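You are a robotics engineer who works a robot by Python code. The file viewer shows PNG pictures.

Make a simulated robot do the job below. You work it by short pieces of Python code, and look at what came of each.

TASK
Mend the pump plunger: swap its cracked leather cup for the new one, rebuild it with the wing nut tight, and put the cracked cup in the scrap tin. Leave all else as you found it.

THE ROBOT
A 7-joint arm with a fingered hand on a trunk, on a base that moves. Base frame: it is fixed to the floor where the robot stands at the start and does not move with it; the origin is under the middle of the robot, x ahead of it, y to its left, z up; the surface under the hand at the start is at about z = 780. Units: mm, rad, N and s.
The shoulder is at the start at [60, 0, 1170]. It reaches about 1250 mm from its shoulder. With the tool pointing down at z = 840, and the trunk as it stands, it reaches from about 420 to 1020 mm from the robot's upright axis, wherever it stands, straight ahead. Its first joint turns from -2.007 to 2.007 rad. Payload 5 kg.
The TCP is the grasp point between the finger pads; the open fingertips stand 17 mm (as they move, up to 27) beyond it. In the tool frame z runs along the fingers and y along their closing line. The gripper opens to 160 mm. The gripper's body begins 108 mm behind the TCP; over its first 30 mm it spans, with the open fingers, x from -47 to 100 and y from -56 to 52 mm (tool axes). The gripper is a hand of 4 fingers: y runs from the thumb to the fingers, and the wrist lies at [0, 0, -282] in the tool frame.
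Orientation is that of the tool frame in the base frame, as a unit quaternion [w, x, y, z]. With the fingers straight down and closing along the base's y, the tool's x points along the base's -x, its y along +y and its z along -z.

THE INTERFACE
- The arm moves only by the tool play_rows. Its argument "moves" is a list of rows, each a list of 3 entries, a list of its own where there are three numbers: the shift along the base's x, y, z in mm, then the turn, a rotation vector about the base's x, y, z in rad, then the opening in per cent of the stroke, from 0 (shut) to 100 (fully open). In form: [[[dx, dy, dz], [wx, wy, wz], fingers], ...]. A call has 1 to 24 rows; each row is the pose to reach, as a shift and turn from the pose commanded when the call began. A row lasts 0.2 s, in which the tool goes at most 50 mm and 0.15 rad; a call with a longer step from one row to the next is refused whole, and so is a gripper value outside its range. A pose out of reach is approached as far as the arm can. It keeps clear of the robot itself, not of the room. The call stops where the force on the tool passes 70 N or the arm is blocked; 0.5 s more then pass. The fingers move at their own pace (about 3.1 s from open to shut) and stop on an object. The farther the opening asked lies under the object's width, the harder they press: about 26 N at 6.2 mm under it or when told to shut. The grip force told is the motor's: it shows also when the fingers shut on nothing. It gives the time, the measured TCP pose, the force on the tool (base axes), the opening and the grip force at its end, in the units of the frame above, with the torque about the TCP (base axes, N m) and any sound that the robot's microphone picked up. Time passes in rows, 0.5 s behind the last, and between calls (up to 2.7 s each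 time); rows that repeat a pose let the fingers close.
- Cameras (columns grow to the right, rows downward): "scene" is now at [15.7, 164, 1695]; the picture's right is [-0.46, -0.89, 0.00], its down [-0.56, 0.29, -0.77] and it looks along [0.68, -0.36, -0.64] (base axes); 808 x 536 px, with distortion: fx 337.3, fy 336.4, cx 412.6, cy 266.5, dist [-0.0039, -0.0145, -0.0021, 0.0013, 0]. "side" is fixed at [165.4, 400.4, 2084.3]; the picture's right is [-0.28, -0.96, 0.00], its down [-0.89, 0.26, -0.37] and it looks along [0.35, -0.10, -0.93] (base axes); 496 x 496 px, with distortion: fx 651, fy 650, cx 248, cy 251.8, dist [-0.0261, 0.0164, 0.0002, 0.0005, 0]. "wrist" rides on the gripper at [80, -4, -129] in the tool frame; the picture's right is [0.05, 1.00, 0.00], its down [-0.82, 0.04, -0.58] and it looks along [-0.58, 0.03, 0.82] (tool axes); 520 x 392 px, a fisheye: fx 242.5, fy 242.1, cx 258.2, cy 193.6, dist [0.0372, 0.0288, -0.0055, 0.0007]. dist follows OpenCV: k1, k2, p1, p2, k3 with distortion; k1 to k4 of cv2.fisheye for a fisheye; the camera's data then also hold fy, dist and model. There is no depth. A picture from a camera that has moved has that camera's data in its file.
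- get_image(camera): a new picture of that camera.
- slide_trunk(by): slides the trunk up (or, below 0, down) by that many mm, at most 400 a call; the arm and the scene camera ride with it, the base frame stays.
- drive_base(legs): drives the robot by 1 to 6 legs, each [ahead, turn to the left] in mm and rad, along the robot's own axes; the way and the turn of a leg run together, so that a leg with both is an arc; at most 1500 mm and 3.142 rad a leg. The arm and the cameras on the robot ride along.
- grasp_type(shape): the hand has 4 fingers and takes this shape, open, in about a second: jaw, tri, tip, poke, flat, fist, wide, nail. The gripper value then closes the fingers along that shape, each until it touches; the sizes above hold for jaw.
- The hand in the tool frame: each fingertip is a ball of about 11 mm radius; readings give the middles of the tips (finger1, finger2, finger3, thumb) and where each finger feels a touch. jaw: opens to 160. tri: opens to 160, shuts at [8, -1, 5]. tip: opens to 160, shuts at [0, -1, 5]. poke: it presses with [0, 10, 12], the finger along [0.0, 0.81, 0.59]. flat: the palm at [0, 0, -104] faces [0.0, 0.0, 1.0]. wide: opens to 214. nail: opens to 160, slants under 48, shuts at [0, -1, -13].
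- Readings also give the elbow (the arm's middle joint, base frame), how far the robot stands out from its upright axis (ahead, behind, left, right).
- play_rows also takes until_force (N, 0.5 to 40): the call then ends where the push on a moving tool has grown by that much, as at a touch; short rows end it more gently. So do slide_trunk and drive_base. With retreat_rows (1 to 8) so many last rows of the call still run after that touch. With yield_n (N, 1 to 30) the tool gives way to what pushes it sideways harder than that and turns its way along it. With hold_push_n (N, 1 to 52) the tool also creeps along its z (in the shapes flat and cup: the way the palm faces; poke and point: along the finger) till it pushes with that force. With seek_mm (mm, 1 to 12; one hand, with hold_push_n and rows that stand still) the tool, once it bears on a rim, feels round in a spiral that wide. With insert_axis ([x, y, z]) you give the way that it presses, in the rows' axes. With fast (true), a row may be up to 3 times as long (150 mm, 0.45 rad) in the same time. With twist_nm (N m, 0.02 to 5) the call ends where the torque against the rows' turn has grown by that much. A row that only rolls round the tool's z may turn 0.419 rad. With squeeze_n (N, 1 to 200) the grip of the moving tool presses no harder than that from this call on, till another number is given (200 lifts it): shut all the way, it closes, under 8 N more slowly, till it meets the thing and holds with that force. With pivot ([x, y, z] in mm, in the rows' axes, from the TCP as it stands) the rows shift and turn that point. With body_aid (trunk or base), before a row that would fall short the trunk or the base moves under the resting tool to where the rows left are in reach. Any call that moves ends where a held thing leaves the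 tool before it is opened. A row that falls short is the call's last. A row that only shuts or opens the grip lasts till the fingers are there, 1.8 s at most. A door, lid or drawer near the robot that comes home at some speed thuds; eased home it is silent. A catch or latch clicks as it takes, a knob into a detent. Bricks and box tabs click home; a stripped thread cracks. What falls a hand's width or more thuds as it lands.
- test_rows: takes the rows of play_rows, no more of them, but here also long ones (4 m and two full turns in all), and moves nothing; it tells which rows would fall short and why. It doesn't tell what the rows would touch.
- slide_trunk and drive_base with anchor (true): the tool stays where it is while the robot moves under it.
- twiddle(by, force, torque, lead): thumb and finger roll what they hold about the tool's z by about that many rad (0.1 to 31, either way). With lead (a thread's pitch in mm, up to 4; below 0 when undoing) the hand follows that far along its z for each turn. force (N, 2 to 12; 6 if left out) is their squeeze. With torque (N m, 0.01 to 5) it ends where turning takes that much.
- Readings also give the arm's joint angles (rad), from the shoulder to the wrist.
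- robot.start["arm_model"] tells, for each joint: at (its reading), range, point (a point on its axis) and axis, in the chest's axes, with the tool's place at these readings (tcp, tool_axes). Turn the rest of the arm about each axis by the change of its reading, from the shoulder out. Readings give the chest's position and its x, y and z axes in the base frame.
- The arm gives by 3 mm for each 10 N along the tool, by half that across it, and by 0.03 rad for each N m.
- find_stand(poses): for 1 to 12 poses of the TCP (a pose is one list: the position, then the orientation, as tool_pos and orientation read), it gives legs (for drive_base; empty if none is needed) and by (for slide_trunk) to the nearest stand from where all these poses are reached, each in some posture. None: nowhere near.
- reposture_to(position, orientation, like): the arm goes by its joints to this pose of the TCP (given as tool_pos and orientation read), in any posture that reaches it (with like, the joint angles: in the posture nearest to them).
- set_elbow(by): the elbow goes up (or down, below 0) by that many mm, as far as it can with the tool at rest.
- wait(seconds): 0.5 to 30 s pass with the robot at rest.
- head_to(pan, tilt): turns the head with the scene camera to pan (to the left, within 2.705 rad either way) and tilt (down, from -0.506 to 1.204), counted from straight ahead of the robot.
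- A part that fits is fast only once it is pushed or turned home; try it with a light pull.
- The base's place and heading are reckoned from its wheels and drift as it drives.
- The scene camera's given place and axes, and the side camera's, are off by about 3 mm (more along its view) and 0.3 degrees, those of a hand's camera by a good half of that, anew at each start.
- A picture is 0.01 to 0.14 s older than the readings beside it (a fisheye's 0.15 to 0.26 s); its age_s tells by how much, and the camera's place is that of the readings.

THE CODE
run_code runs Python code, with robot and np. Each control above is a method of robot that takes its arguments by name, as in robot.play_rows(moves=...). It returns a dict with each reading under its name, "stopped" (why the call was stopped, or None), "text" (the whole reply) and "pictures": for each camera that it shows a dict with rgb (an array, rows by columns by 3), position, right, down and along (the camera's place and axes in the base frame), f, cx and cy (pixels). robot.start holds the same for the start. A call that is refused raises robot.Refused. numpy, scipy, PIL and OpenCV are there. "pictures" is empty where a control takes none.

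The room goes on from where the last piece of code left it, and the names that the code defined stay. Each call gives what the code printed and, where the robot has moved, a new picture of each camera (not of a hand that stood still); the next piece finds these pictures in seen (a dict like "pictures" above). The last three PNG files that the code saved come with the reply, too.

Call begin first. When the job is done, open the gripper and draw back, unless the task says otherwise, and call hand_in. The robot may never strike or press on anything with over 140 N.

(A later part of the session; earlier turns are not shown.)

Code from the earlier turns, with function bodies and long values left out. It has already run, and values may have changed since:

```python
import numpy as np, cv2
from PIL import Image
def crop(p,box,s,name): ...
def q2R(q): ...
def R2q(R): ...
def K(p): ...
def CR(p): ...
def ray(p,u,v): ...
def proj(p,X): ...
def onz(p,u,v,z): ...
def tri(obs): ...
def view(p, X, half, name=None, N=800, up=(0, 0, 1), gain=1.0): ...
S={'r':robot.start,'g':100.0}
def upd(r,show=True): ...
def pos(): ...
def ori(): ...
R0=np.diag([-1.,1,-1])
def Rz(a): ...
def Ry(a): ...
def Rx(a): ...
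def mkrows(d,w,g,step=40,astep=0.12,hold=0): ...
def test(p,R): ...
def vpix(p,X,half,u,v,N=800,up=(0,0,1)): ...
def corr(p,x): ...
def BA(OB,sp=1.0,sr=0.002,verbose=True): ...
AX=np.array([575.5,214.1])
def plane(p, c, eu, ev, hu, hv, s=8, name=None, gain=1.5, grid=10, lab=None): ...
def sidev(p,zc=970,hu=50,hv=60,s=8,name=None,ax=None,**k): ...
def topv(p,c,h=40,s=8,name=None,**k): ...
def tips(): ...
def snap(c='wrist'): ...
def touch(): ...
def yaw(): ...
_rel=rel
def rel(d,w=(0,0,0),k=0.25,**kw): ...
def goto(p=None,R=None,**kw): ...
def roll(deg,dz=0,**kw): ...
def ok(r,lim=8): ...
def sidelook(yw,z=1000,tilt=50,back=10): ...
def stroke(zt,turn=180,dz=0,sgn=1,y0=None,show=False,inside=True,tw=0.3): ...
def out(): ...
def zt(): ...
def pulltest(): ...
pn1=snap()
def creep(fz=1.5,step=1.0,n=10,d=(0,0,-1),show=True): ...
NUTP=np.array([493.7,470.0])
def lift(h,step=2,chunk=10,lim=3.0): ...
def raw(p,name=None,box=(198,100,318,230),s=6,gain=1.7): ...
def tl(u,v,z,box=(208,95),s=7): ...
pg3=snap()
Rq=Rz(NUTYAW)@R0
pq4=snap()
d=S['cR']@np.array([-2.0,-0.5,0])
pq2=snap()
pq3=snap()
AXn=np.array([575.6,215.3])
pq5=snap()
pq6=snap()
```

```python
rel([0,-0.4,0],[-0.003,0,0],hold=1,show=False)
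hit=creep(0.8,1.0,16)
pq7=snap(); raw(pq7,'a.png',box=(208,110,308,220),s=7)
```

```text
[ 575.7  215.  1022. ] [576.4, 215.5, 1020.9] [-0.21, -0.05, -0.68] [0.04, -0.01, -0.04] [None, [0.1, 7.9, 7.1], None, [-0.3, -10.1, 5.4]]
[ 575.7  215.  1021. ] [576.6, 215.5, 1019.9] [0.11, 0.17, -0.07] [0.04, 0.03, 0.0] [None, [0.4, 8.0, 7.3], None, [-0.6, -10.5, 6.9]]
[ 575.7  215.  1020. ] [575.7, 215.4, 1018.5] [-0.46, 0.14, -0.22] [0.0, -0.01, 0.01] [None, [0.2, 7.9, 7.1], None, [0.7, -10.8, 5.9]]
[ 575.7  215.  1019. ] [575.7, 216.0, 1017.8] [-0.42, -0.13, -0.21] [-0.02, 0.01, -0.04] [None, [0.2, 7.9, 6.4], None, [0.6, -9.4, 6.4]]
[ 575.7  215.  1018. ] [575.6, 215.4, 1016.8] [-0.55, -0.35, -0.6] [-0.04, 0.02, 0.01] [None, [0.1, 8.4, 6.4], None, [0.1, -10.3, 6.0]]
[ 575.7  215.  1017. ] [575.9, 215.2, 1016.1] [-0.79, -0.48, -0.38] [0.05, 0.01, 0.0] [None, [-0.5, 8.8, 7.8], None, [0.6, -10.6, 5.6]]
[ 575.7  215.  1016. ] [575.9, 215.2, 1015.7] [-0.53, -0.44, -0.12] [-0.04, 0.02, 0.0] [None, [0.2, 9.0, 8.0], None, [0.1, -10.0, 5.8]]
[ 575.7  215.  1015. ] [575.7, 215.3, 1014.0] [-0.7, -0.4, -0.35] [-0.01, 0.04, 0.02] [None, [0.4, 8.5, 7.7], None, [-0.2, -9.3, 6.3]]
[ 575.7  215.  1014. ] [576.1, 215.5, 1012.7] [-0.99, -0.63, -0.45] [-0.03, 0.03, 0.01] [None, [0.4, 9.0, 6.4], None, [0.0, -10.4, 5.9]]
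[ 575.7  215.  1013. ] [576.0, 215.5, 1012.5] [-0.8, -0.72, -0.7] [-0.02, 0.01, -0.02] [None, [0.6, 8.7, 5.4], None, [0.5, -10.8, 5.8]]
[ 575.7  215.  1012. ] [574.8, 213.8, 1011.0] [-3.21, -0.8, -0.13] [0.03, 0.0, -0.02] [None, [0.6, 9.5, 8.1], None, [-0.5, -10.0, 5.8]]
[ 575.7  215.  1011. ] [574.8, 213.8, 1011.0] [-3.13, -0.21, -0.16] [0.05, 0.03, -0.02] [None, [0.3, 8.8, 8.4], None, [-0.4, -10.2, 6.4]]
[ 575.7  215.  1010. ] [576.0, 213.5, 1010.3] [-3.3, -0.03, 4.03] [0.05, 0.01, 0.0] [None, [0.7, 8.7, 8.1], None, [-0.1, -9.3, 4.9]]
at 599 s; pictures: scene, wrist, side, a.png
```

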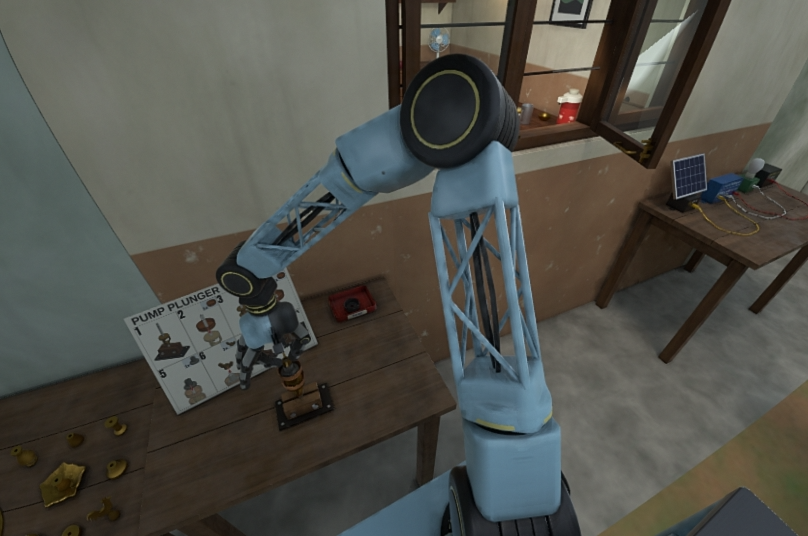

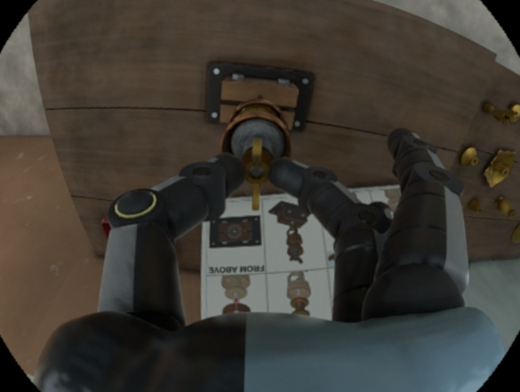

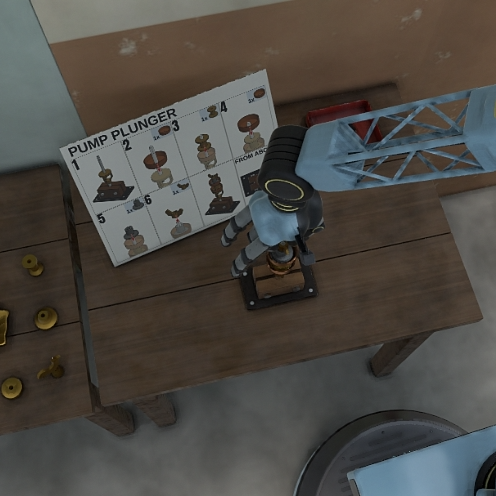

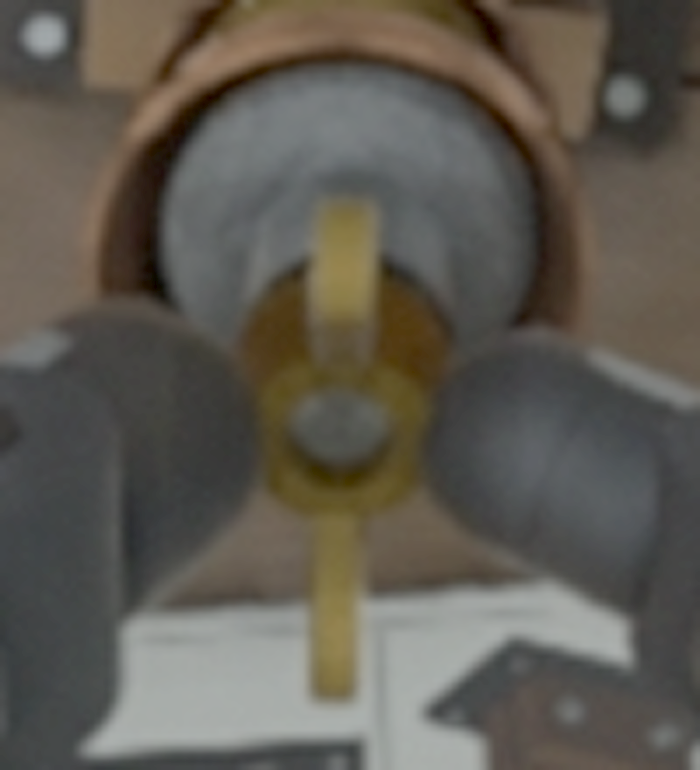

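```python
rel([-0.7,-0.2,0.3],hold=4)
for i in range(6):
    piv=(S['cR']@np.array([0,-0.7,0])).tolist()
    r=_rel([0,0,0],[0,0,np.radians(-30)],astep=0.09,hold=3,hold_push_n=2.5,twist_nm=0.25,pivot=piv)
    S['c']=pos();S['cR']=ori()
    if r['stopped'] or np.linalg.norm(r['force'][:2])>6: break
S['yaw']=yaw() if yaw()<90 else yaw()-360
pq8=snap(); topv(pq8,[*AX,1010],40,9,'a.png'); print(S['yaw'])
```

```text
t 599.6 pos [575.7, 213.5, 1010.4] zax [ 0.002 -0.004 -1.   ] yaw -0.0 F [-2.3, -0.2, 3.7] T [0.01, -0.03, -0.04] w 13.4 gf 6.9 stop None
    mean force: [-2.05, -0.7, 3.15] | touch: [-, [1.2, 9.1, 7.9], -, [-0.7, -10.1, 5.1]] | joints allow a turn about the tool's z of: [5.236, -2.793]
t 601.8 pos [576.4, 213.4, 1010.3] zax [-0.001 -0.004 -1.   ] yaw -30.1 F [-0.1, -2.0, 3.2] T [0.0, 0.04, 0.01] w 13.4 gf 6.9 stop None
    mean force: [-0.33, -1.63, 2.15] | touch: [-, [0.1, 7.8, 7.3], -, [0.1, -10.5, 5.0]] | joints allow a turn about the tool's z of: [4.712, -3.316]
t 603.9 pos [574.5, 215.9, 1010.7] zax [-0.004 -0.002 -1.   ] yaw -59.8 F [-0.6, -1.4, 2.9] T [0.0, -0.02, 0.03] w 13.3 gf 6.6 stop None
    mean force: [-0.58, -1.7, 1.71] | touch: [-, [-0.1, 8.1, 8.3], -, [0.4, -9.9, 4.4]] | joints allow a turn about the tool's z of: [4.189, -3.84]
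t 606.0 pos [574.5, 215.5, 1010.9] zax [-0.004 -0.001 -1.   ] yaw -89.7 F [-1.0, -1.2, 0.4] T [-0.04, 0.03, 0.06] w 13.3 gf 7.1 stop None
    mean force: [-0.9, -2.57, 1.76] | touch: [-, [0.9, 8.6, 8.0], -, [0.1, -9.5, 4.8]] | joints allow a turn about the tool's z of: [3.665, -4.363]
t 607.9 pos [574.3, 215.4, 1010.6] zax [-0.004  0.002 -1.   ] yaw -119.7 F [-0.9, -1.2, 2.1] T [0.0, 0.0, 0.04] w 12.8 gf 7.3 stop None
    mean force: [-1.3, -2.22, 1.45] | touch: [-, [-0.5, 8.0, 7.4], -, [0.2, -9.8, 5.0]] | joints allow a turn about the tool's z of: [3.142, -4.887]
t 609.9 pos [575.2, 212.9, 1010.4] zax [-0.001  0.004 -1.   ] yaw -149.9 F [-0.3, 0.6, 1.6] T [-0.04, 0.04, 0.03] w 12.8 gf 6.8 stop None
    mean force: [-0.67, -2.05, 2.38] | touch: [-, [-0.1, 9.0, 7.8], -, [0.9, -10.8, 5.6]] | joints allow a turn about the tool's z of: [2.618, -5.411]
t 611.9 pos [575.0, 212.7, 1010.2] zax [ 0.     0.002 -1.   ] yaw -180.0 F [-0.6, -0.8, 2.5] T [0.0, 0.01, 0.08] w 12.8 gf 7.3 stop None
    mean force: [-0.62, -0.36, 2.67] | touch: [-, [-1.0, 9.7, 8.3], -, [1.1, -10.7, 4.5]] | joints allow a turn about the tool's z of: [2.094, -5.934]
-180.0
at 612 s; pictures: scene, wrist, side, a.png
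```

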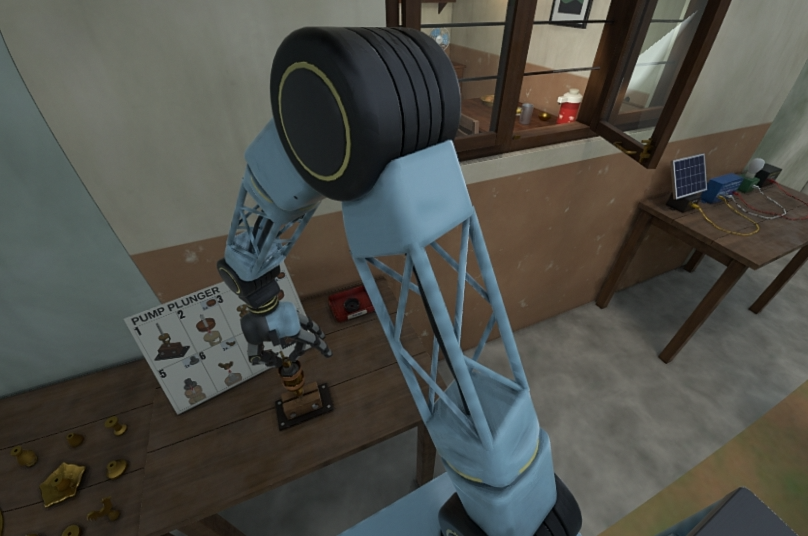

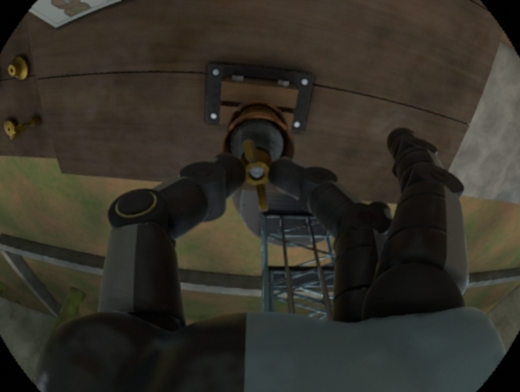

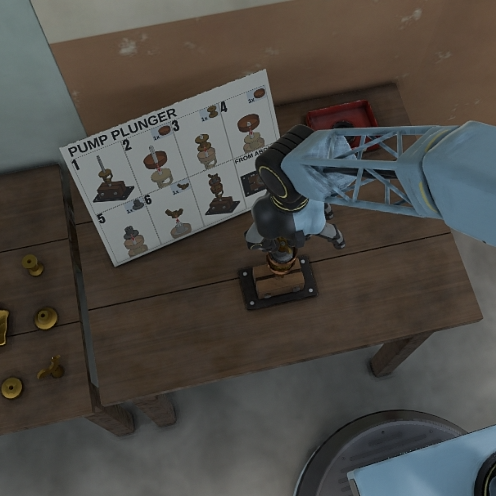

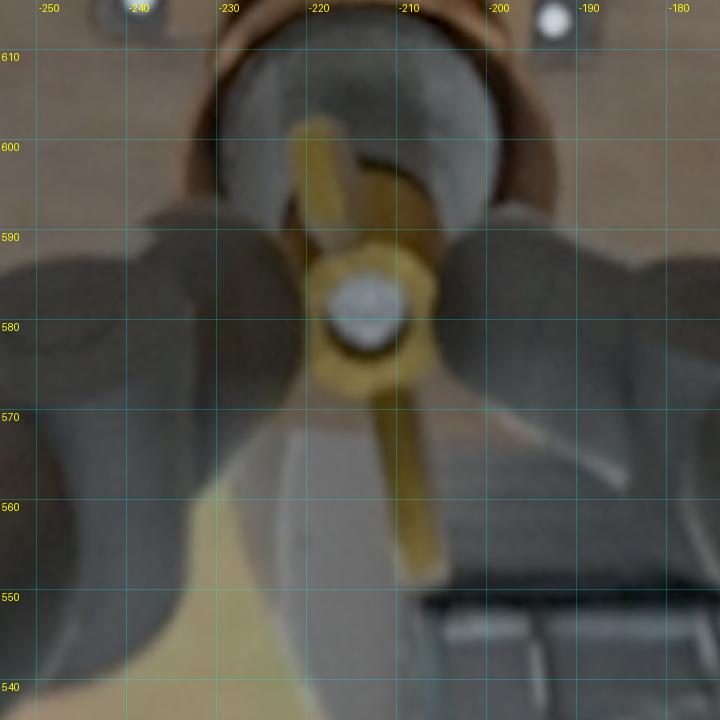

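```python
rel([0,0,0.6],hold=1,show=False)
rel([0,0,0],g=20,hold=2)
S['yaw']=-180.; S['wing']=-76.
ok(goto([*AX,1042],Rz(-180)@R0,step=10,hold=2))
def zt(): return max(998.0,1003.5+(S['wing']+76)/360*1.5)
for i in range(2): stroke(zt(),dz=-0.75,sgn=-1,y0=20,tw=0.2)
pq9=snap()
print('free?',pulltest())
pq10=snap()
Image.fromarray(np.hstack([topv(pq9,[*AX,1006],40,8),topv(pq10,[*AX,1008],40,8)])).save('a.png')
```

```text
t 614.2 pos [575.4, 213.0, 1009.5] zax [ 0.     0.002 -1.   ] yaw -180.0 F [-0.1, 0.3, -0.4] T [-0.02, 0.0, 0.0] w 31.8 gf 0.0 stop None
    mean force: [-0.65, 0.15, 0.71] | joints allow a turn about the tool's z of: [2.094, -5.934]
t 615.5 pos [575.8, 215.1, 1041.9] zax [ 0.     0.002 -1.   ] yaw -180.0 F [-0.3, -0.6, -0.3] T [-0.03, -0.03, -0.04] w 31.8 gf 0.1 stop None
    mean force: [0.18, -0.06, 0.76] | joints allow a turn about the tool's z of: [2.094, -5.934]
wing -256.0 z 1001.9 meanF [0.25, -1.97, -0.56] T [-0.03, 0.0, 0.03] [None, [-8.6, 16.4, 6.0], None, None] []
wing -436.0 z 1000.8 meanF [0.29, -0.34, -0.14] T [-0.02, 0.0, 0.04] [None, [-7.4, 16.3, 5.6], None, [9.6, -17.3, 4.6]] []
pull: F0 [-0.1, 0.27, 0.39] F1 [-0.64, 0.0, -2.87] w 17.0 [None, [-0.2, 9.4, 7.3], None, [0.0, -10.3, 4.9]] [None, [-0.4, 9.6, 6.9], None, [-0.2, -9.4, 5.0]]
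free? False
at 663 s; pictures: scene, wrist, side, a.png
```

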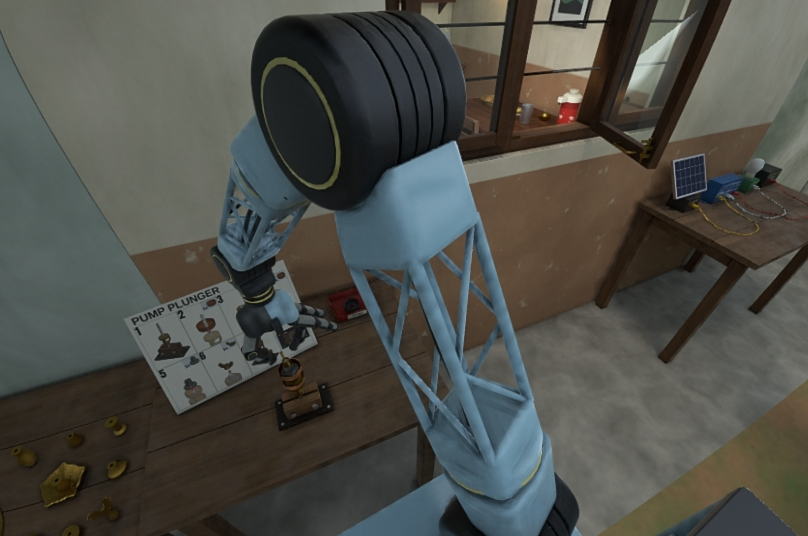

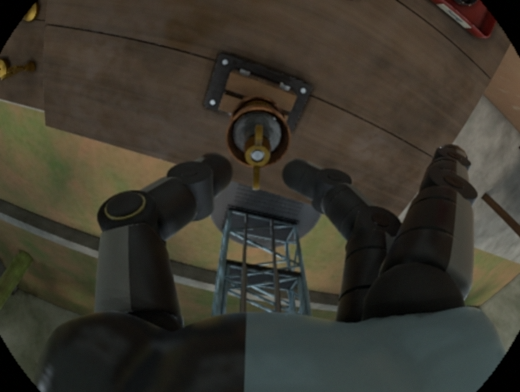

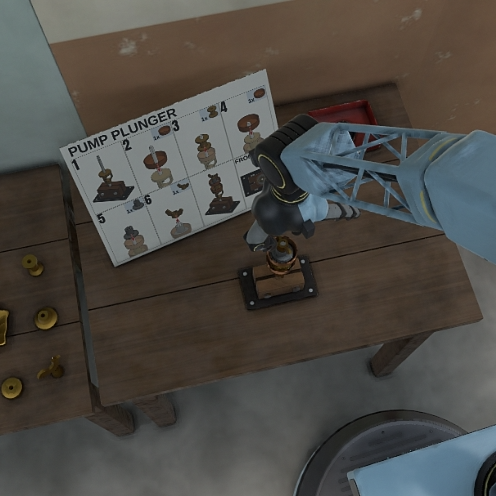

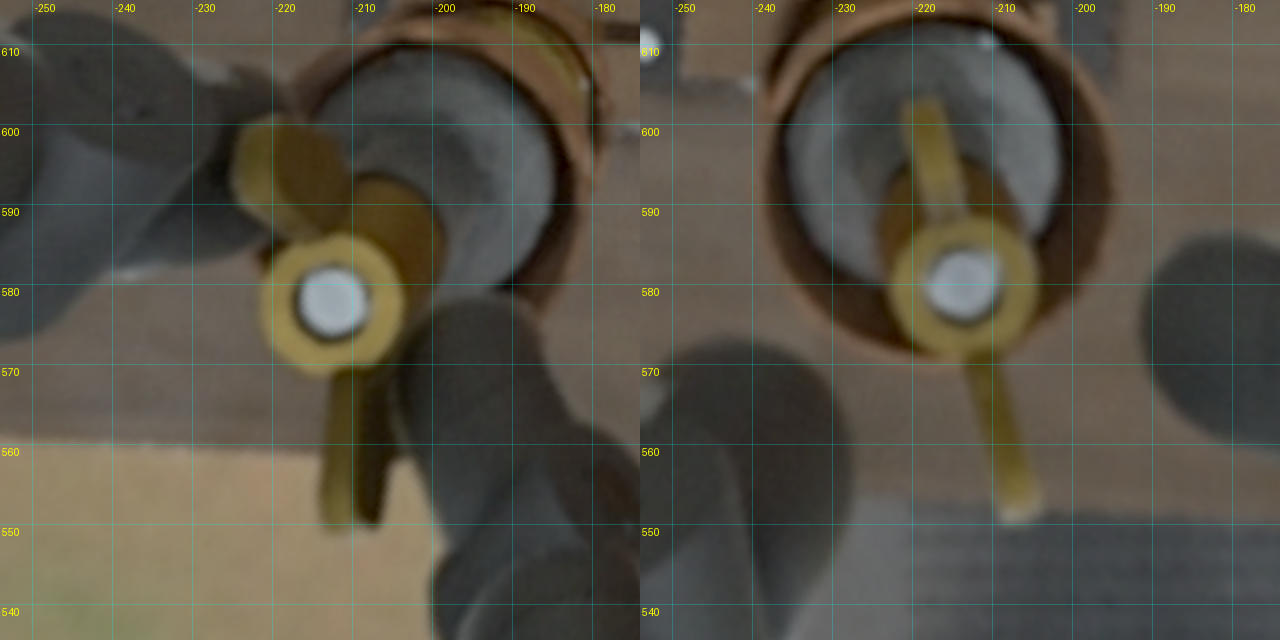

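```python
for i in range(4): stroke(zt(),dz=-0.75,sgn=-1,y0=20,tw=0.2)
ok(roll(25,hold=1,show=False)); S['yaw']+=25
goto([*AX,1055],Rz(S['yaw'])@R0,step=12,hold=1,g=22,show=False)
p12=sidelook(-76,z=985)
sidev(p12,985,40,40,11,'a.png')
```

```text
wing -616.0 z 1001.7 meanF [-0.02, -0.21, 0.1] T [-0.05, 0.02, 0.03] [None, [-8.3, 15.2, 5.3], None, [8.8, -15.6, 3.5]] []
wing -796.0 z 1000.0 meanF [0.14, 0.51, 0.29] T [-0.01, 0.02, 0.0] [None, [-8.1, 15.4, 6.2], None, [8.7, -16.8, 4.1]] []
wing -976.0 z 999.0 meanF [0.54, -2.41, 0.13] T [-0.02, 0.02, 0.02] [None, [-7.1, 17.6, 6.3], None, [10.9, -21.7, -3.8]] []
wing -1156.0 z 999.1 meanF [-0.32, 1.34, 0.22] T [-0.01, 0.01, 0.04] [None, None, None, [9.5, -16.8, 3.9]] []
t 756.3 pos [573.1, 224.8, 983.4] zax [ 0.186 -0.741 -0.645] yaw -75.9 F [0.4, 0.0, 0.3] T [-0.02, -0.01, 0.02] w 117.5 gf 0.0 stop None
    mean force: [0.26, -0.09, -0.11] | joints allow a turn about the tool's z of: [3.316, -4.189]
t 759.9 pos [576.0, 213.6, 1060.2] zax [-0.004  0.001 -1.   ] yaw -75.8 F [0.1, 0.1, 0.4] T [0.02, 0.03, 0.03] w 117.5 gf 0.1 stop None
    joints allow a turn about the tool's z of: [3.84, -4.189]
at 760 s; pictures: scene, wrist, side, a.png
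```

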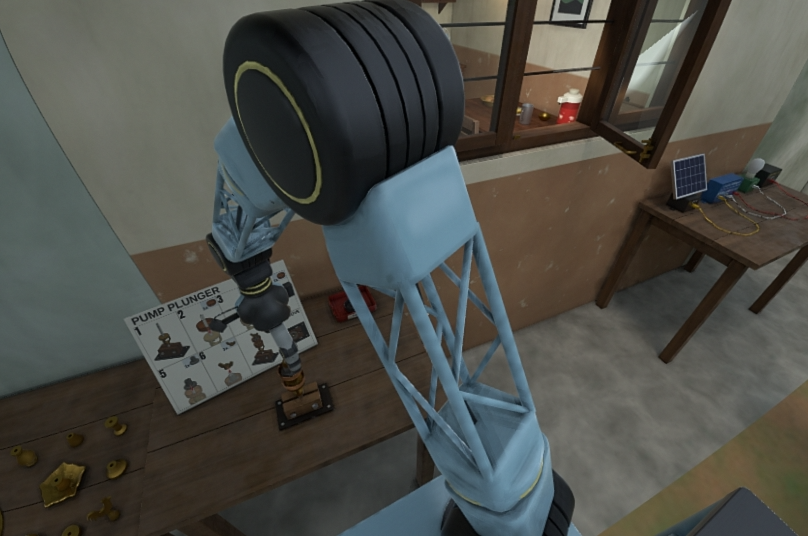

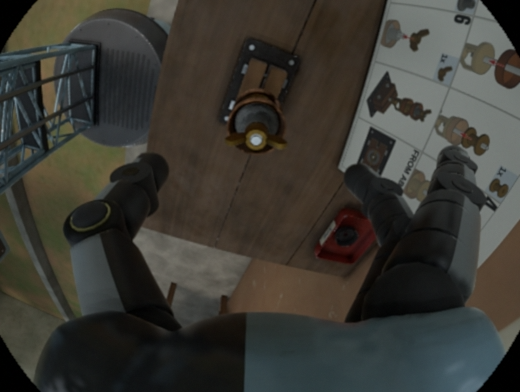

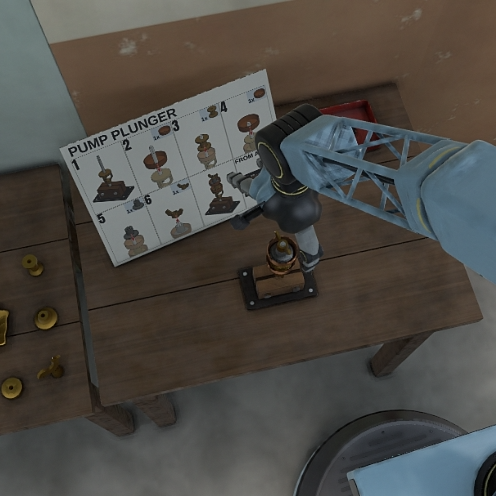

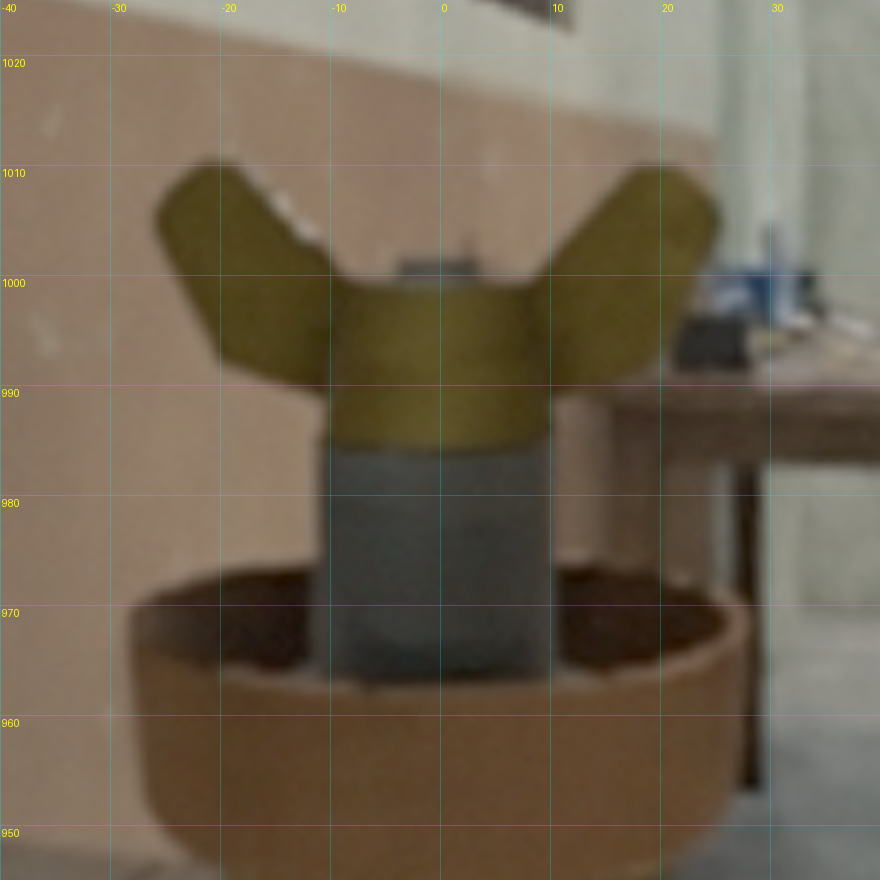

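```python
rel([0,0,0],g=20,hold=1,show=False,squeeze_n=26)
ok(roll(14-S['yaw'],hold=1,show=False)); S['yaw']=14.
ok(goto([*AX,1034],Rz(14)@R0,step=12,hold=2,show=False))
ok(goto([*AX,998.3],Rz(14)@R0,step=8,hold=2,until_force=5))
rel([0,0,0],g=14,hold=1,show=False)
ok(roll(-45,hold=1,twist_nm=0.2,show=False)); S['yaw']-=45
PICS=[]
def tstep(deg,tw=0.3):
    r=roll(deg,astep=0.06,hold=4,twist_nm=tw,show=False,k=0); S['yaw']+=deg
    T=[r['ft_torque'][2]]
    for j in range(2): T.append(upd(robot.wait(seconds=0.5),False)['ft_torque'][2])
    r2=S['r']; PICS.append((S['yaw'],snap()))
    print(round(S['yaw'],1),round(yaw(),1),r2['tool_pos'],'F',r2.get('mean force'),'Tz',T,'w',r2['width'],'gf',r2['grip_force'],r2.get('touch'),r['stopped'],[l for l in r['text'].split('\n') if 'sound' in l.lower() or 'hear' in l])
    return np.mean(T),r
for i in range(18):
    T,r=tstep(-10)
    if T>0.15 or r['stopped'] or np.linalg.norm(r['force'])>10: break
topv(PICS[-1][1],[*AX,1004],40,9,'a.png')
```

```text
t 768.4 pos [576.8, 213.6, 998.3] zax [-0.     0.002 -1.   ] yaw 13.8 F [0.1, -0.2, -0.3] T [-0.04, -0.02, -0.02] w 30.4 gf 0.3 stop None
    mean force: [-0.02, 0.1, -0.47] | joints allow a turn about the tool's z of: [5.411, -2.618]
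-41.0 -41.0 [576.3, 214.8, 999.5] F [-0.24, -0.83, -0.28] Tz [0.03, 0.03, 0.0] w 23.6 gf 0.0 [None, None, None, [9.8, -16.5, 4.7]] None []
-51.0 -50.9 [576.5, 214.5, 999.4] F [-0.13, -0.87, 0.33] Tz [0.06, 0.06, 0.02] w 22.8 gf 0.0 [None, [-7.9, 16.5, 6.0], None, [9.1, -17.1, 3.3]] None []
-61.0 -60.8 [575.8, 214.1, 998.5] F [0.59, -1.36, -0.1] Tz [0.09, 0.05, 0.03] w 23.6 gf 0.1 [None, None, None, [9.3, -17.7, 3.7]] None []
-71.0 -70.8 [576.2, 214.5, 998.5] F [-1.31, -1.77, 0.09] Tz [0.01, 0.04, 0.05] w 22.2 gf 0.1 [None, None, None, [9.7, -17.4, 3.5]] None []
-81.0 -80.7 [575.9, 214.0, 998.3] F [-0.7, -1.57, 0.07] Tz [0.04, 0.03, 0.04] w 22.5 gf 0.2 [None, None, None, [8.8, -16.7, 3.7]] None []
-91.0 -90.6 [577.3, 212.0, 998.6] F [-1.59, -0.62, -0.08] Tz [0.01, 0.06, 0.04] w 22.6 gf 0.1 [None, None, None, [8.7, -17.8, 4.1]] None []
-101.0 -100.9 [576.9, 212.3, 998.7] F [-1.23, -1.33, 0.09] Tz [0.03, 0.05, 0.02] w 22.1 gf 0.1 [None, None, None, [8.3, -16.9, 4.4]] None []
-111.0 -110.8 [576.0, 213.1, 999.9] F [-0.82, -1.41, -0.36] Tz [0.01, 0.07, 0.03] w 21.8 gf 0.1 [None, None, None, [8.2, -17.1, 3.5]] None []
-121.0 -120.7 [575.5, 215.7, 999.4] F [-1.55, -1.3, 0.83] Tz [0.04, 0.06, 0.03] w 21.0 gf 0.0 [None, None, None, [9.3, -17.4, 5.4]] None []
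-131.0 -130.9 [574.9, 214.5, 999.6] F [-1.05, 0.16, 0.59] Tz [0.07, 0.04, 0.04] w 21.4 gf 0.1 [None, [-7.7, 16.4, 6.4], None, [9.8, -17.0, 4.5]] None []
-141.0 -140.6 [575.1, 214.5, 999.4] F [-1.13, -0.42, 0.37] Tz [0.05, 0.03, 0.03] w 22.4 gf 0.1 [None, [-8.2, 16.0, 6.1], None, [9.7, -16.9, 3.9]] None []
-151.0 -150.7 [575.4, 213.7, 999.3] F [-2.0, 1.03, 0.88] Tz [0.07, 0.03, 0.06] w 21.3 gf 0.0 [None, None, None, [8.9, -17.2, 4.4]] None []
-161.0 -160.7 [575.0, 214.0, 999.0] F [-1.18, 0.43, 0.82] Tz [0.05, 0.03, 0.02] w 20.3 gf 0.1 [None, None, None, [8.9, -17.4, 5.1]] None []
-171.0 -170.8 [574.6, 213.9, 998.4] F [-1.42, 1.0, -0.16] Tz [0.04, 0.02, 0.01] w 21.7 gf 0.1 [None, None, None, [9.3, -16.6, 3.5]] None []
-181.0 179.4 [574.5, 214.2, 998.2] F [-1.31, 0.23, -0.42] Tz [0.04, 0.02, 0.02] w 22.6 gf 0.0 [None, [-7.3, 15.8, 5.6], None, [8.9, -17.0, 3.7]] None []
-191.0 169.3 [575.0, 213.9, 998.7] F [-1.07, 1.13, -0.46] Tz [0.06, 0.05, 0.04] w 22.9 gf 0.1 [None, None, None, [9.4, -17.6, 4.1]] None []
-201.0 159.1 [575.8, 214.5, 997.7] F [-0.81, 1.89, 0.11] Tz [0.0, 0.04, 0.05] w 22.3 gf 0.1 [None, None, None, [9.6, -16.7, 3.5]] None []
-211.0 148.9 [575.9, 214.6, 997.7] F [-0.85, 1.93, -0.19] Tz [0.07, 0.07, 0.07] w 22.6 gf 0.1 [None, [-7.9, 16.0, 6.2], None, [9.3, -18.3, 3.6]] None []
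at 818 s; pictures: scene, wrist, side, a.png
```

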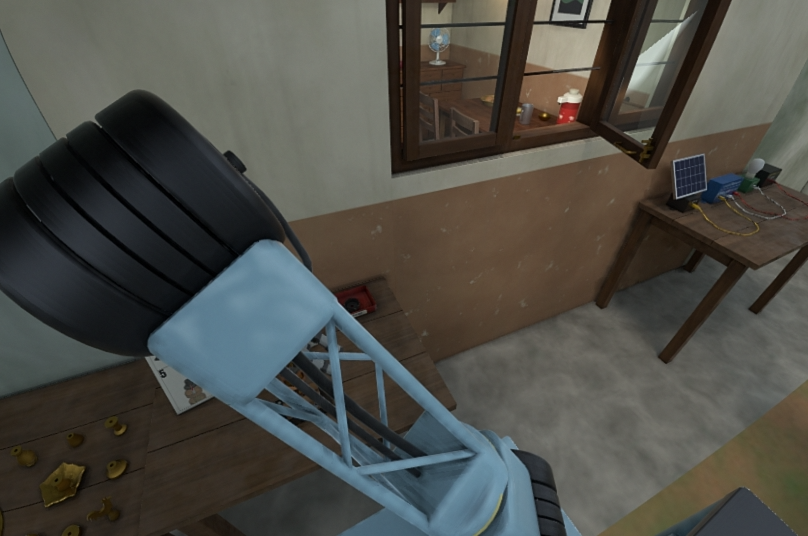

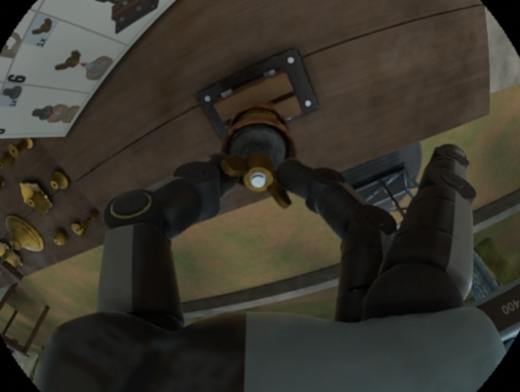

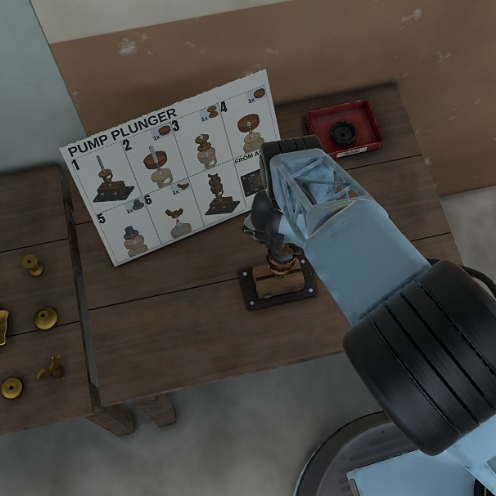

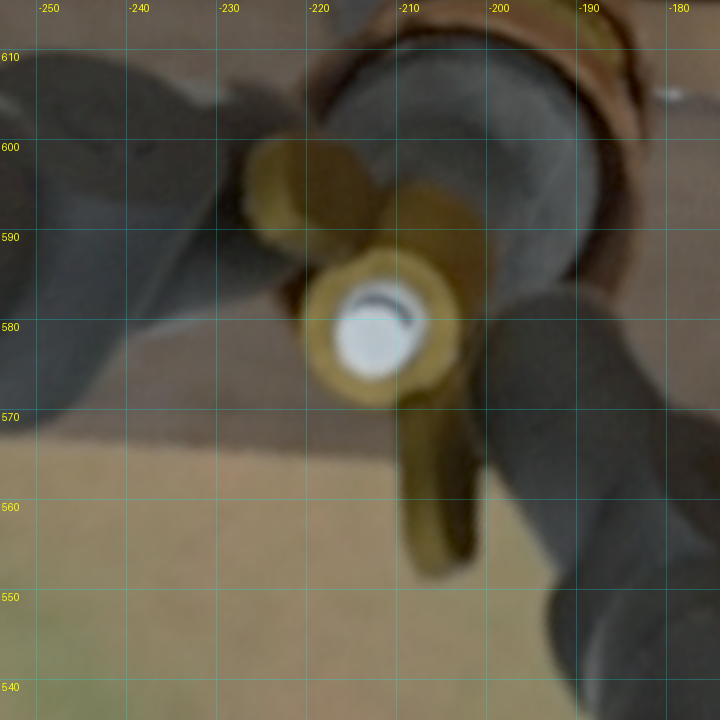

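```python
S['wing']=-1326.
def reset_hand(y0=20,z=998.0,pre=45):
    ok(roll(25,hold=1,show=False)); S['yaw']+=25
    ok(goto([*AX,1035],Rz(S['yaw'])@R0,step=12,hold=1,g=20,show=False))
    ys=S['wing']-90; ys-=180*np.round((ys-y0)/180)
    ok(roll(ys-S['yaw'],hold=1,show=False)); S['yaw']=ys
    ok(goto([*AX,1030],Rz(ys)@R0,step=8,hold=2,show=False)); S['top']=snap()
    ok(goto([*AX,z],Rz(ys)@R0,step=8,hold=2,until_force=5))
    rel([0,0,0],g=14,hold=1,show=False)
    ok(roll(-pre,hold=1,twist_nm=0.2,show=False)); S['yaw']-=pre
reset_hand()
PICS=[]
for i in range(18):
    T,r=tstep(-10)
    if T>0.15 or r['stopped'] or np.linalg.norm(r['force'])>10: break
Image.fromarray(np.hstack([topv(S['top'],[*AX,1006],40,8),topv(PICS[-1][1],[*AX,1006],40,8)])).save('a.png')
```

```text
t 829.5 pos [574.6, 216.2, 998.2] zax [-0.002  0.002 -1.   ] yaw 24.0 F [-0.3, 0.2, -0.3] T [-0.02, -0.04, 0.02] w 32.6 gf 0.0 stop None
    mean force: [0.04, 0.15, -0.06] | joints allow a turn about the tool's z of: [5.585, -2.443]
-31.0 -31.0 [575.5, 214.4, 997.9] F [0.23, -1.12, -0.04] Tz [0.03, 0.07, 0.02] w 23.6 gf 0.1 [None, [-7.8, 16.3, 6.5], None, [9.0, -18.4, 4.2]] None []
-41.0 -40.7 [575.4, 214.1, 998.0] F [0.46, -1.49, -0.03] Tz [0.07, 0.07, 0.06] w 23.2 gf 0.2 [None, [-8.2, 16.0, 6.7], None, [8.4, -17.3, 4.3]] None []
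-51.0 -50.9 [575.3, 214.7, 998.2] F [-0.17, -1.54, 0.13] Tz [0.08, 0.06, 0.09] w 23.9 gf 0.0 [None, [-9.1, 16.8, 6.0], None, [8.5, -18.2, 2.8]] None []
-61.0 -60.8 [574.1, 214.7, 999.3] F [0.02, 0.11, -0.05] Tz [0.01, 0.0, 0.0] w 21.1 gf 0.0 None None []
-71.0 -71.0 [574.8, 213.9, 998.0] F [0.02, -0.37, 0.28] Tz [0.02, -0.01, -0.02] w 21.1 gf 0.0 None None []
-81.0 -80.8 [575.7, 214.5, 998.6] F [0.32, -1.48, 0.0] Tz [0.03, 0.03, 0.03] w 22.2 gf 0.2 [None, None, None, [9.7, -16.7, 4.3]] None []
-91.0 -90.6 [574.2, 213.7, 997.8] F [-1.49, -1.03, 0.15] Tz [0.15, 0.15, 0.15] w 24.1 gf 0.1 [None, [-8.1, 17.2, 5.9], None, [9.4, -18.5, 4.2]] None []
-101.0 -100.8 [574.5, 214.0, 998.0] F [-2.47, -2.89, -1.38] Tz [0.19, 0.16, 0.13] w 22.5 gf 0.0 [None, [-8.4, 16.5, 6.9], None, [9.2, -19.2, 3.6]] None []
at 853 s; pictures: scene, wrist, side, a.png
```

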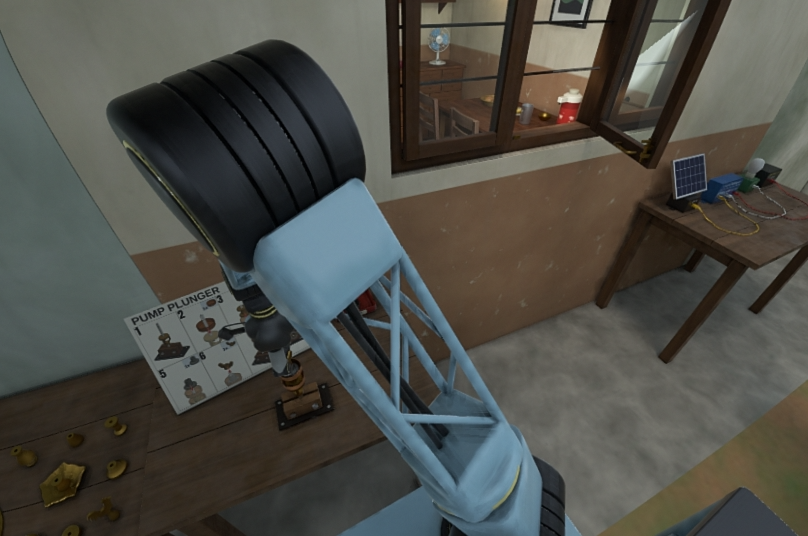

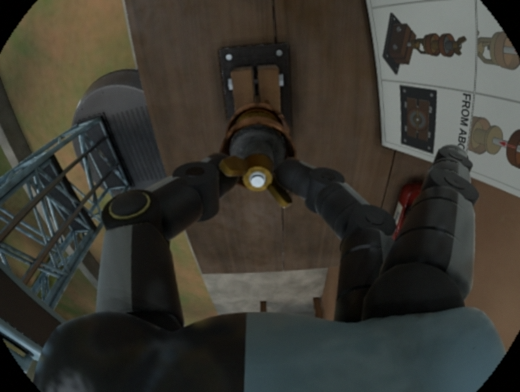

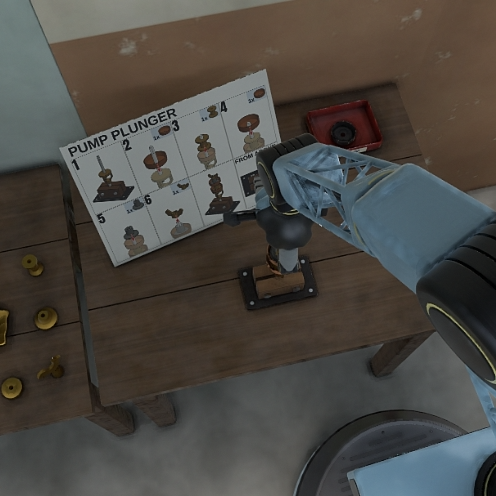

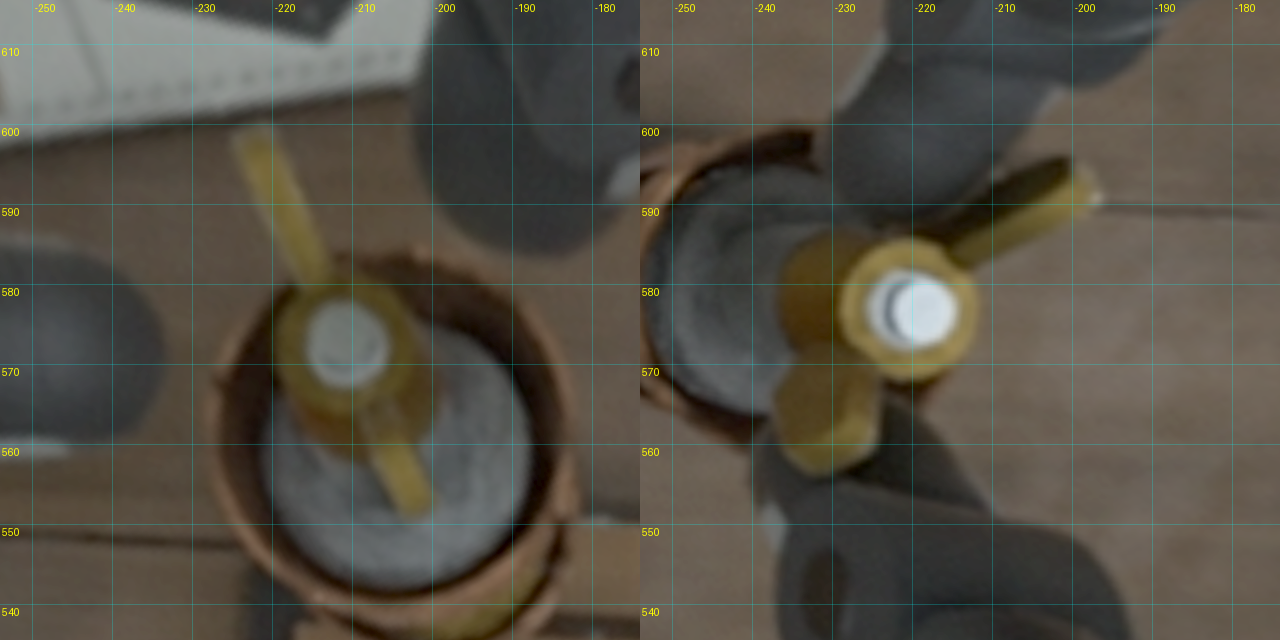

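```python
for i in range(12):
    T,r=tstep(-5,tw=0.3)
    if T>0.4 or r['stopped'] or np.linalg.norm(r['force'])>12: break
ims=[topv(p,[*AX,1007],35,6) for y,p in PICS[-6:]]
Image.fromarray(np.vstack([np.hstack(ims[:3]),np.hstack(ims[3:])])).save('a.png'); print([y for y,p in PICS[-6:]])
```

```text
-106.0 -105.7 [574.1, 213.9, 998.2] F [-1.26, -1.14, -0.96] Tz [0.16, 0.17, 0.15] w 21.8 gf 0.1 [None, [-7.0, 16.9, 4.7], None, [8.6, -18.8, 4.0]] None []
-111.0 -110.8 [574.6, 213.7, 997.8] F [-1.61, -0.63, -0.76] Tz [0.19, 0.17, 0.17] w 23.3 gf 0.0 [None, [-7.2, 16.9, 5.7], None, [8.5, -19.5, 3.4]] None []
-116.0 -115.8 [574.5, 214.0, 997.9] F [-4.26, -1.97, -0.86] Tz [0.17, 0.2, 0.21] w 23.6 gf 0.1 [None, [-7.8, 16.3, 5.7], None, [8.6, -18.9, 4.1]] None []
-121.0 -120.7 [574.5, 214.0, 998.3] F [-4.35, -2.28, -1.07] Tz [0.21, 0.2, 0.2] w 22.6 gf 0.0 [None, [-8.0, 16.6, 5.9], None, [9.4, -18.5, 4.1]] None []
-126.0 -125.6 [574.4, 214.1, 997.8] F [-3.61, -3.04, -0.25] Tz [0.19, 0.21, 0.15] w 23.5 gf 0.0 [None, [-7.4, 16.8, 6.2], None, [8.9, -19.4, 3.8]] None []
-131.0 -130.7 [574.5, 214.0, 998.3] F [-5.49, -1.16, -1.73] Tz [0.2, 0.26, 0.21] w 22.4 gf 0.0 [None, [-7.3, 17.3, 6.0], None, [9.8, -18.7, 4.4]] None []
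-136.0 -135.4 [574.5, 214.1, 998.1] F [-4.94, -2.03, 0.7] Tz [0.25, 0.24, 0.28] w 22.8 gf 0.0 [None, [-8.1, 16.4, 6.5], None, [8.8, -19.5, 3.7]] None []
-141.0 -140.5 [574.3, 214.1, 998.3] F [-4.45, -0.58, -1.46] Tz [0.24, 0.21, 0.23] w 22.6 gf 0.0 [None, [-6.8, 16.7, 6.3], None, [9.0, -19.3, 3.9]] None []
-146.0 -145.4 [574.3, 214.0, 998.2] F [-3.96, -0.59, 0.5] Tz [0.32, 0.26, 0.27] w 22.2 gf 0.0 [None, [-8.4, 17.2, 6.7], None, [8.9, -18.9, 4.3]] None []
-151.0 -150.6 [575.3, 214.5, 998.7] F [-4.54, -1.56, 0.1] Tz [0.27, 0.26, 0.23] w 22.8 gf 0.1 [None, [-6.8, 18.1, 6.7], None, [8.9, -19.2, 4.0]] None []
-156.0 -155.3 [575.2, 214.5, 999.0] F [-3.54, 0.69, -0.77] Tz [0.34, 0.3, 0.29] w 21.9 gf 0.0 [None, [-6.9, 17.7, 6.2], None, [8.8, -19.6, 4.0]] None []
-161.0 -160.4 [575.3, 214.4, 998.7] F [-3.37, -0.1, -0.04] Tz [0.33, 0.27, 0.28] w 22.8 gf 0.1 [None, [-6.9, 18.1, 6.3], None, [9.7, -19.2, 3.8]] None []
[np.float64(-136.0), np.float64(-141.0), np.float64(-146.0), np.float64(-151.0), np.float64(-156.0), np.float64(-161.0)]
at 883 s; pictures: scene, wrist, side, a.png
```

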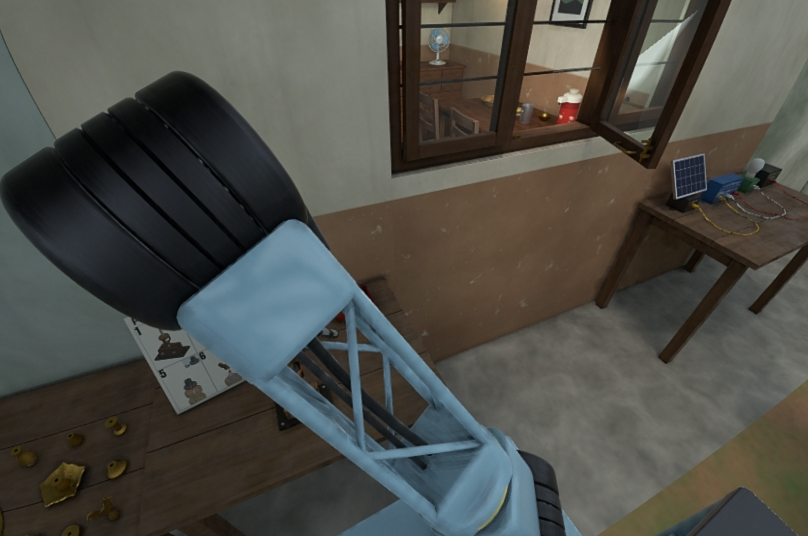

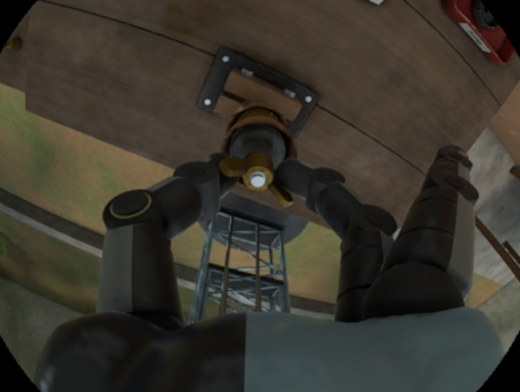

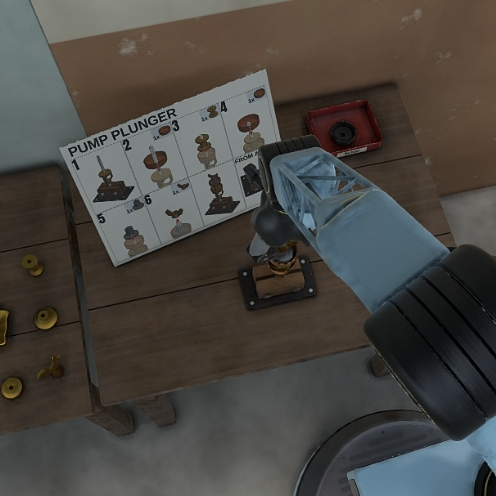

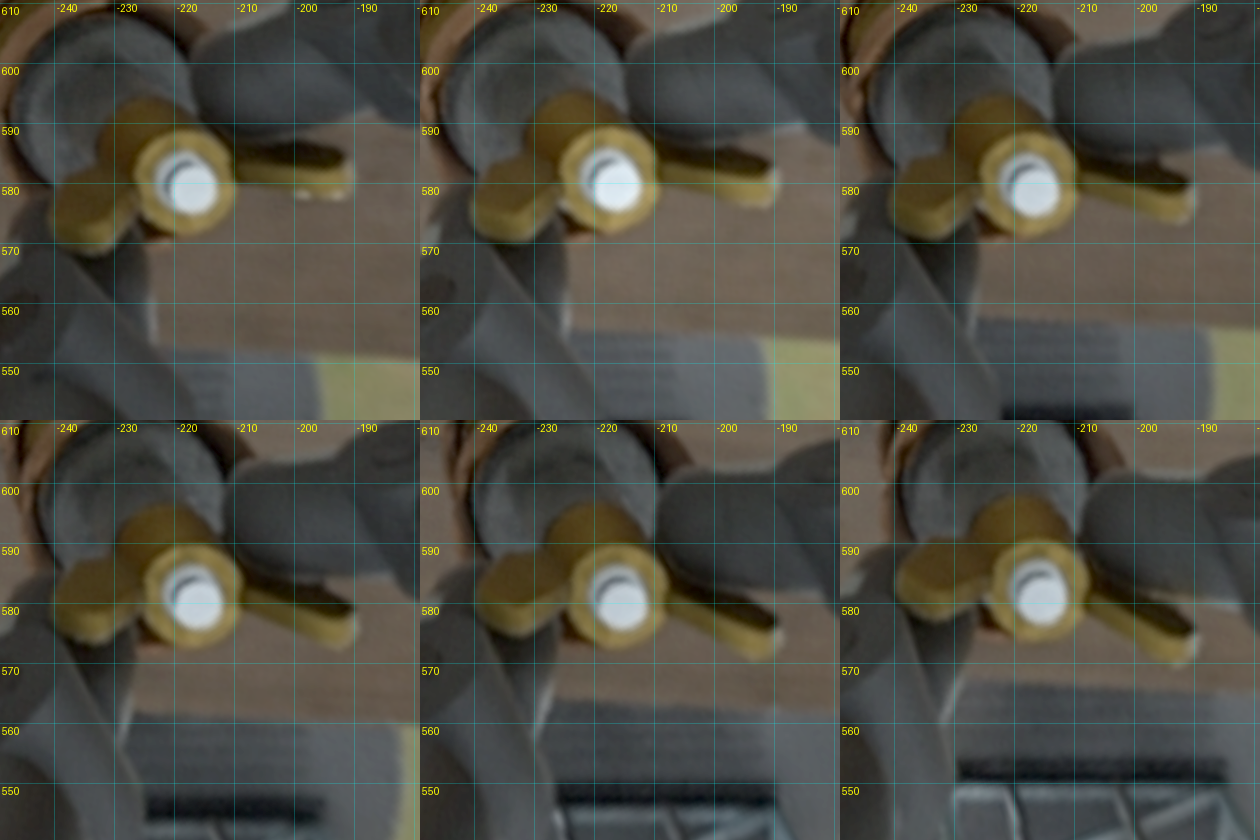

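```python
S['wing']=-1453.
reset_hand(y0=20,pre=45)
topv(S['top'],[*AX,1007],40,8,'b.png')
PICS=[]
for i in range(16):
    T,r=tstep(-5,tw=0.45)
    if T>0.42 or r['stopped'] or np.linalg.norm(r['force'])>12: break
ims=[topv(p,[*AX,1007],35,6) for y,p in PICS[-6:]]
if len(ims)==6: Image.fromarray(np.vstack([np.hstack(ims[:3]),np.hstack(ims[3:])])).save('a.png')
print([y for y,p in PICS[-6:]])
```

```text
t 894.7 pos [575.6, 213.3, 998.5] zax [ 0.003 -0.    -1.   ] yaw 76.8 F [-0.4, -0.1, -0.4] T [0.01, -0.01, 0.04] w 32.4 gf 0.1 stop None
    mean force: [0.16, 0.11, -0.69] | joints allow a turn about the tool's z of: [6.283, -1.396]
27.0 27.2 [576.4, 213.1, 997.8] F [-0.43, -0.15, -0.12] Tz [0.01, 0.05, 0.03] w 22.7 gf 0.0 [None, [-8.2, 16.6, 6.3], None, None] None []
22.0 22.0 [575.0, 212.3, 998.3] F [-1.87, 1.13, -0.42] Tz [0.05, 0.05, 0.04] w 22.6 gf 0.1 [None, [-7.8, 17.4, 5.8], None, None] None []
17.0 17.4 [574.3, 213.3, 998.0] F [-4.12, 1.11, -0.25] Tz [0.18, 0.14, 0.1] w 22.6 gf 0.1 [None, [-7.0, 18.4, 5.8], None, [10.8, -19.7, -1.9]] None []
12.0 12.3 [573.2, 215.8, 996.9] F [-5.07, 1.13, 0.04] Tz [0.14, 0.09, 0.08] w 22.6 gf 0.1 [None, [-6.9, 17.0, 6.0], None, None] None []
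7.0 7.1 [574.4, 213.8, 996.0] F [-7.88, 2.07, 0.84] Tz [0.36, 0.19, 0.19] w 22.5 gf 0.0 [None, [-7.0, 19.2, 6.0], None, None] None []
2.0 2.7 [573.2, 213.0, 996.8] F [-11.41, -0.72, -1.72] Tz [0.25, 0.24, 0.26] w 22.8 gf 0.1 [None, [-6.5, 20.0, 6.1], None, [5.7, -22.0, -4.0]] None []
[np.float64(27.0), np.float64(22.0), np.float64(17.0), np.float64(12.0), np.float64(7.0), np.float64(2.0)]
at 913 s; pictures: scene, wrist, side, b.png, a.png
```

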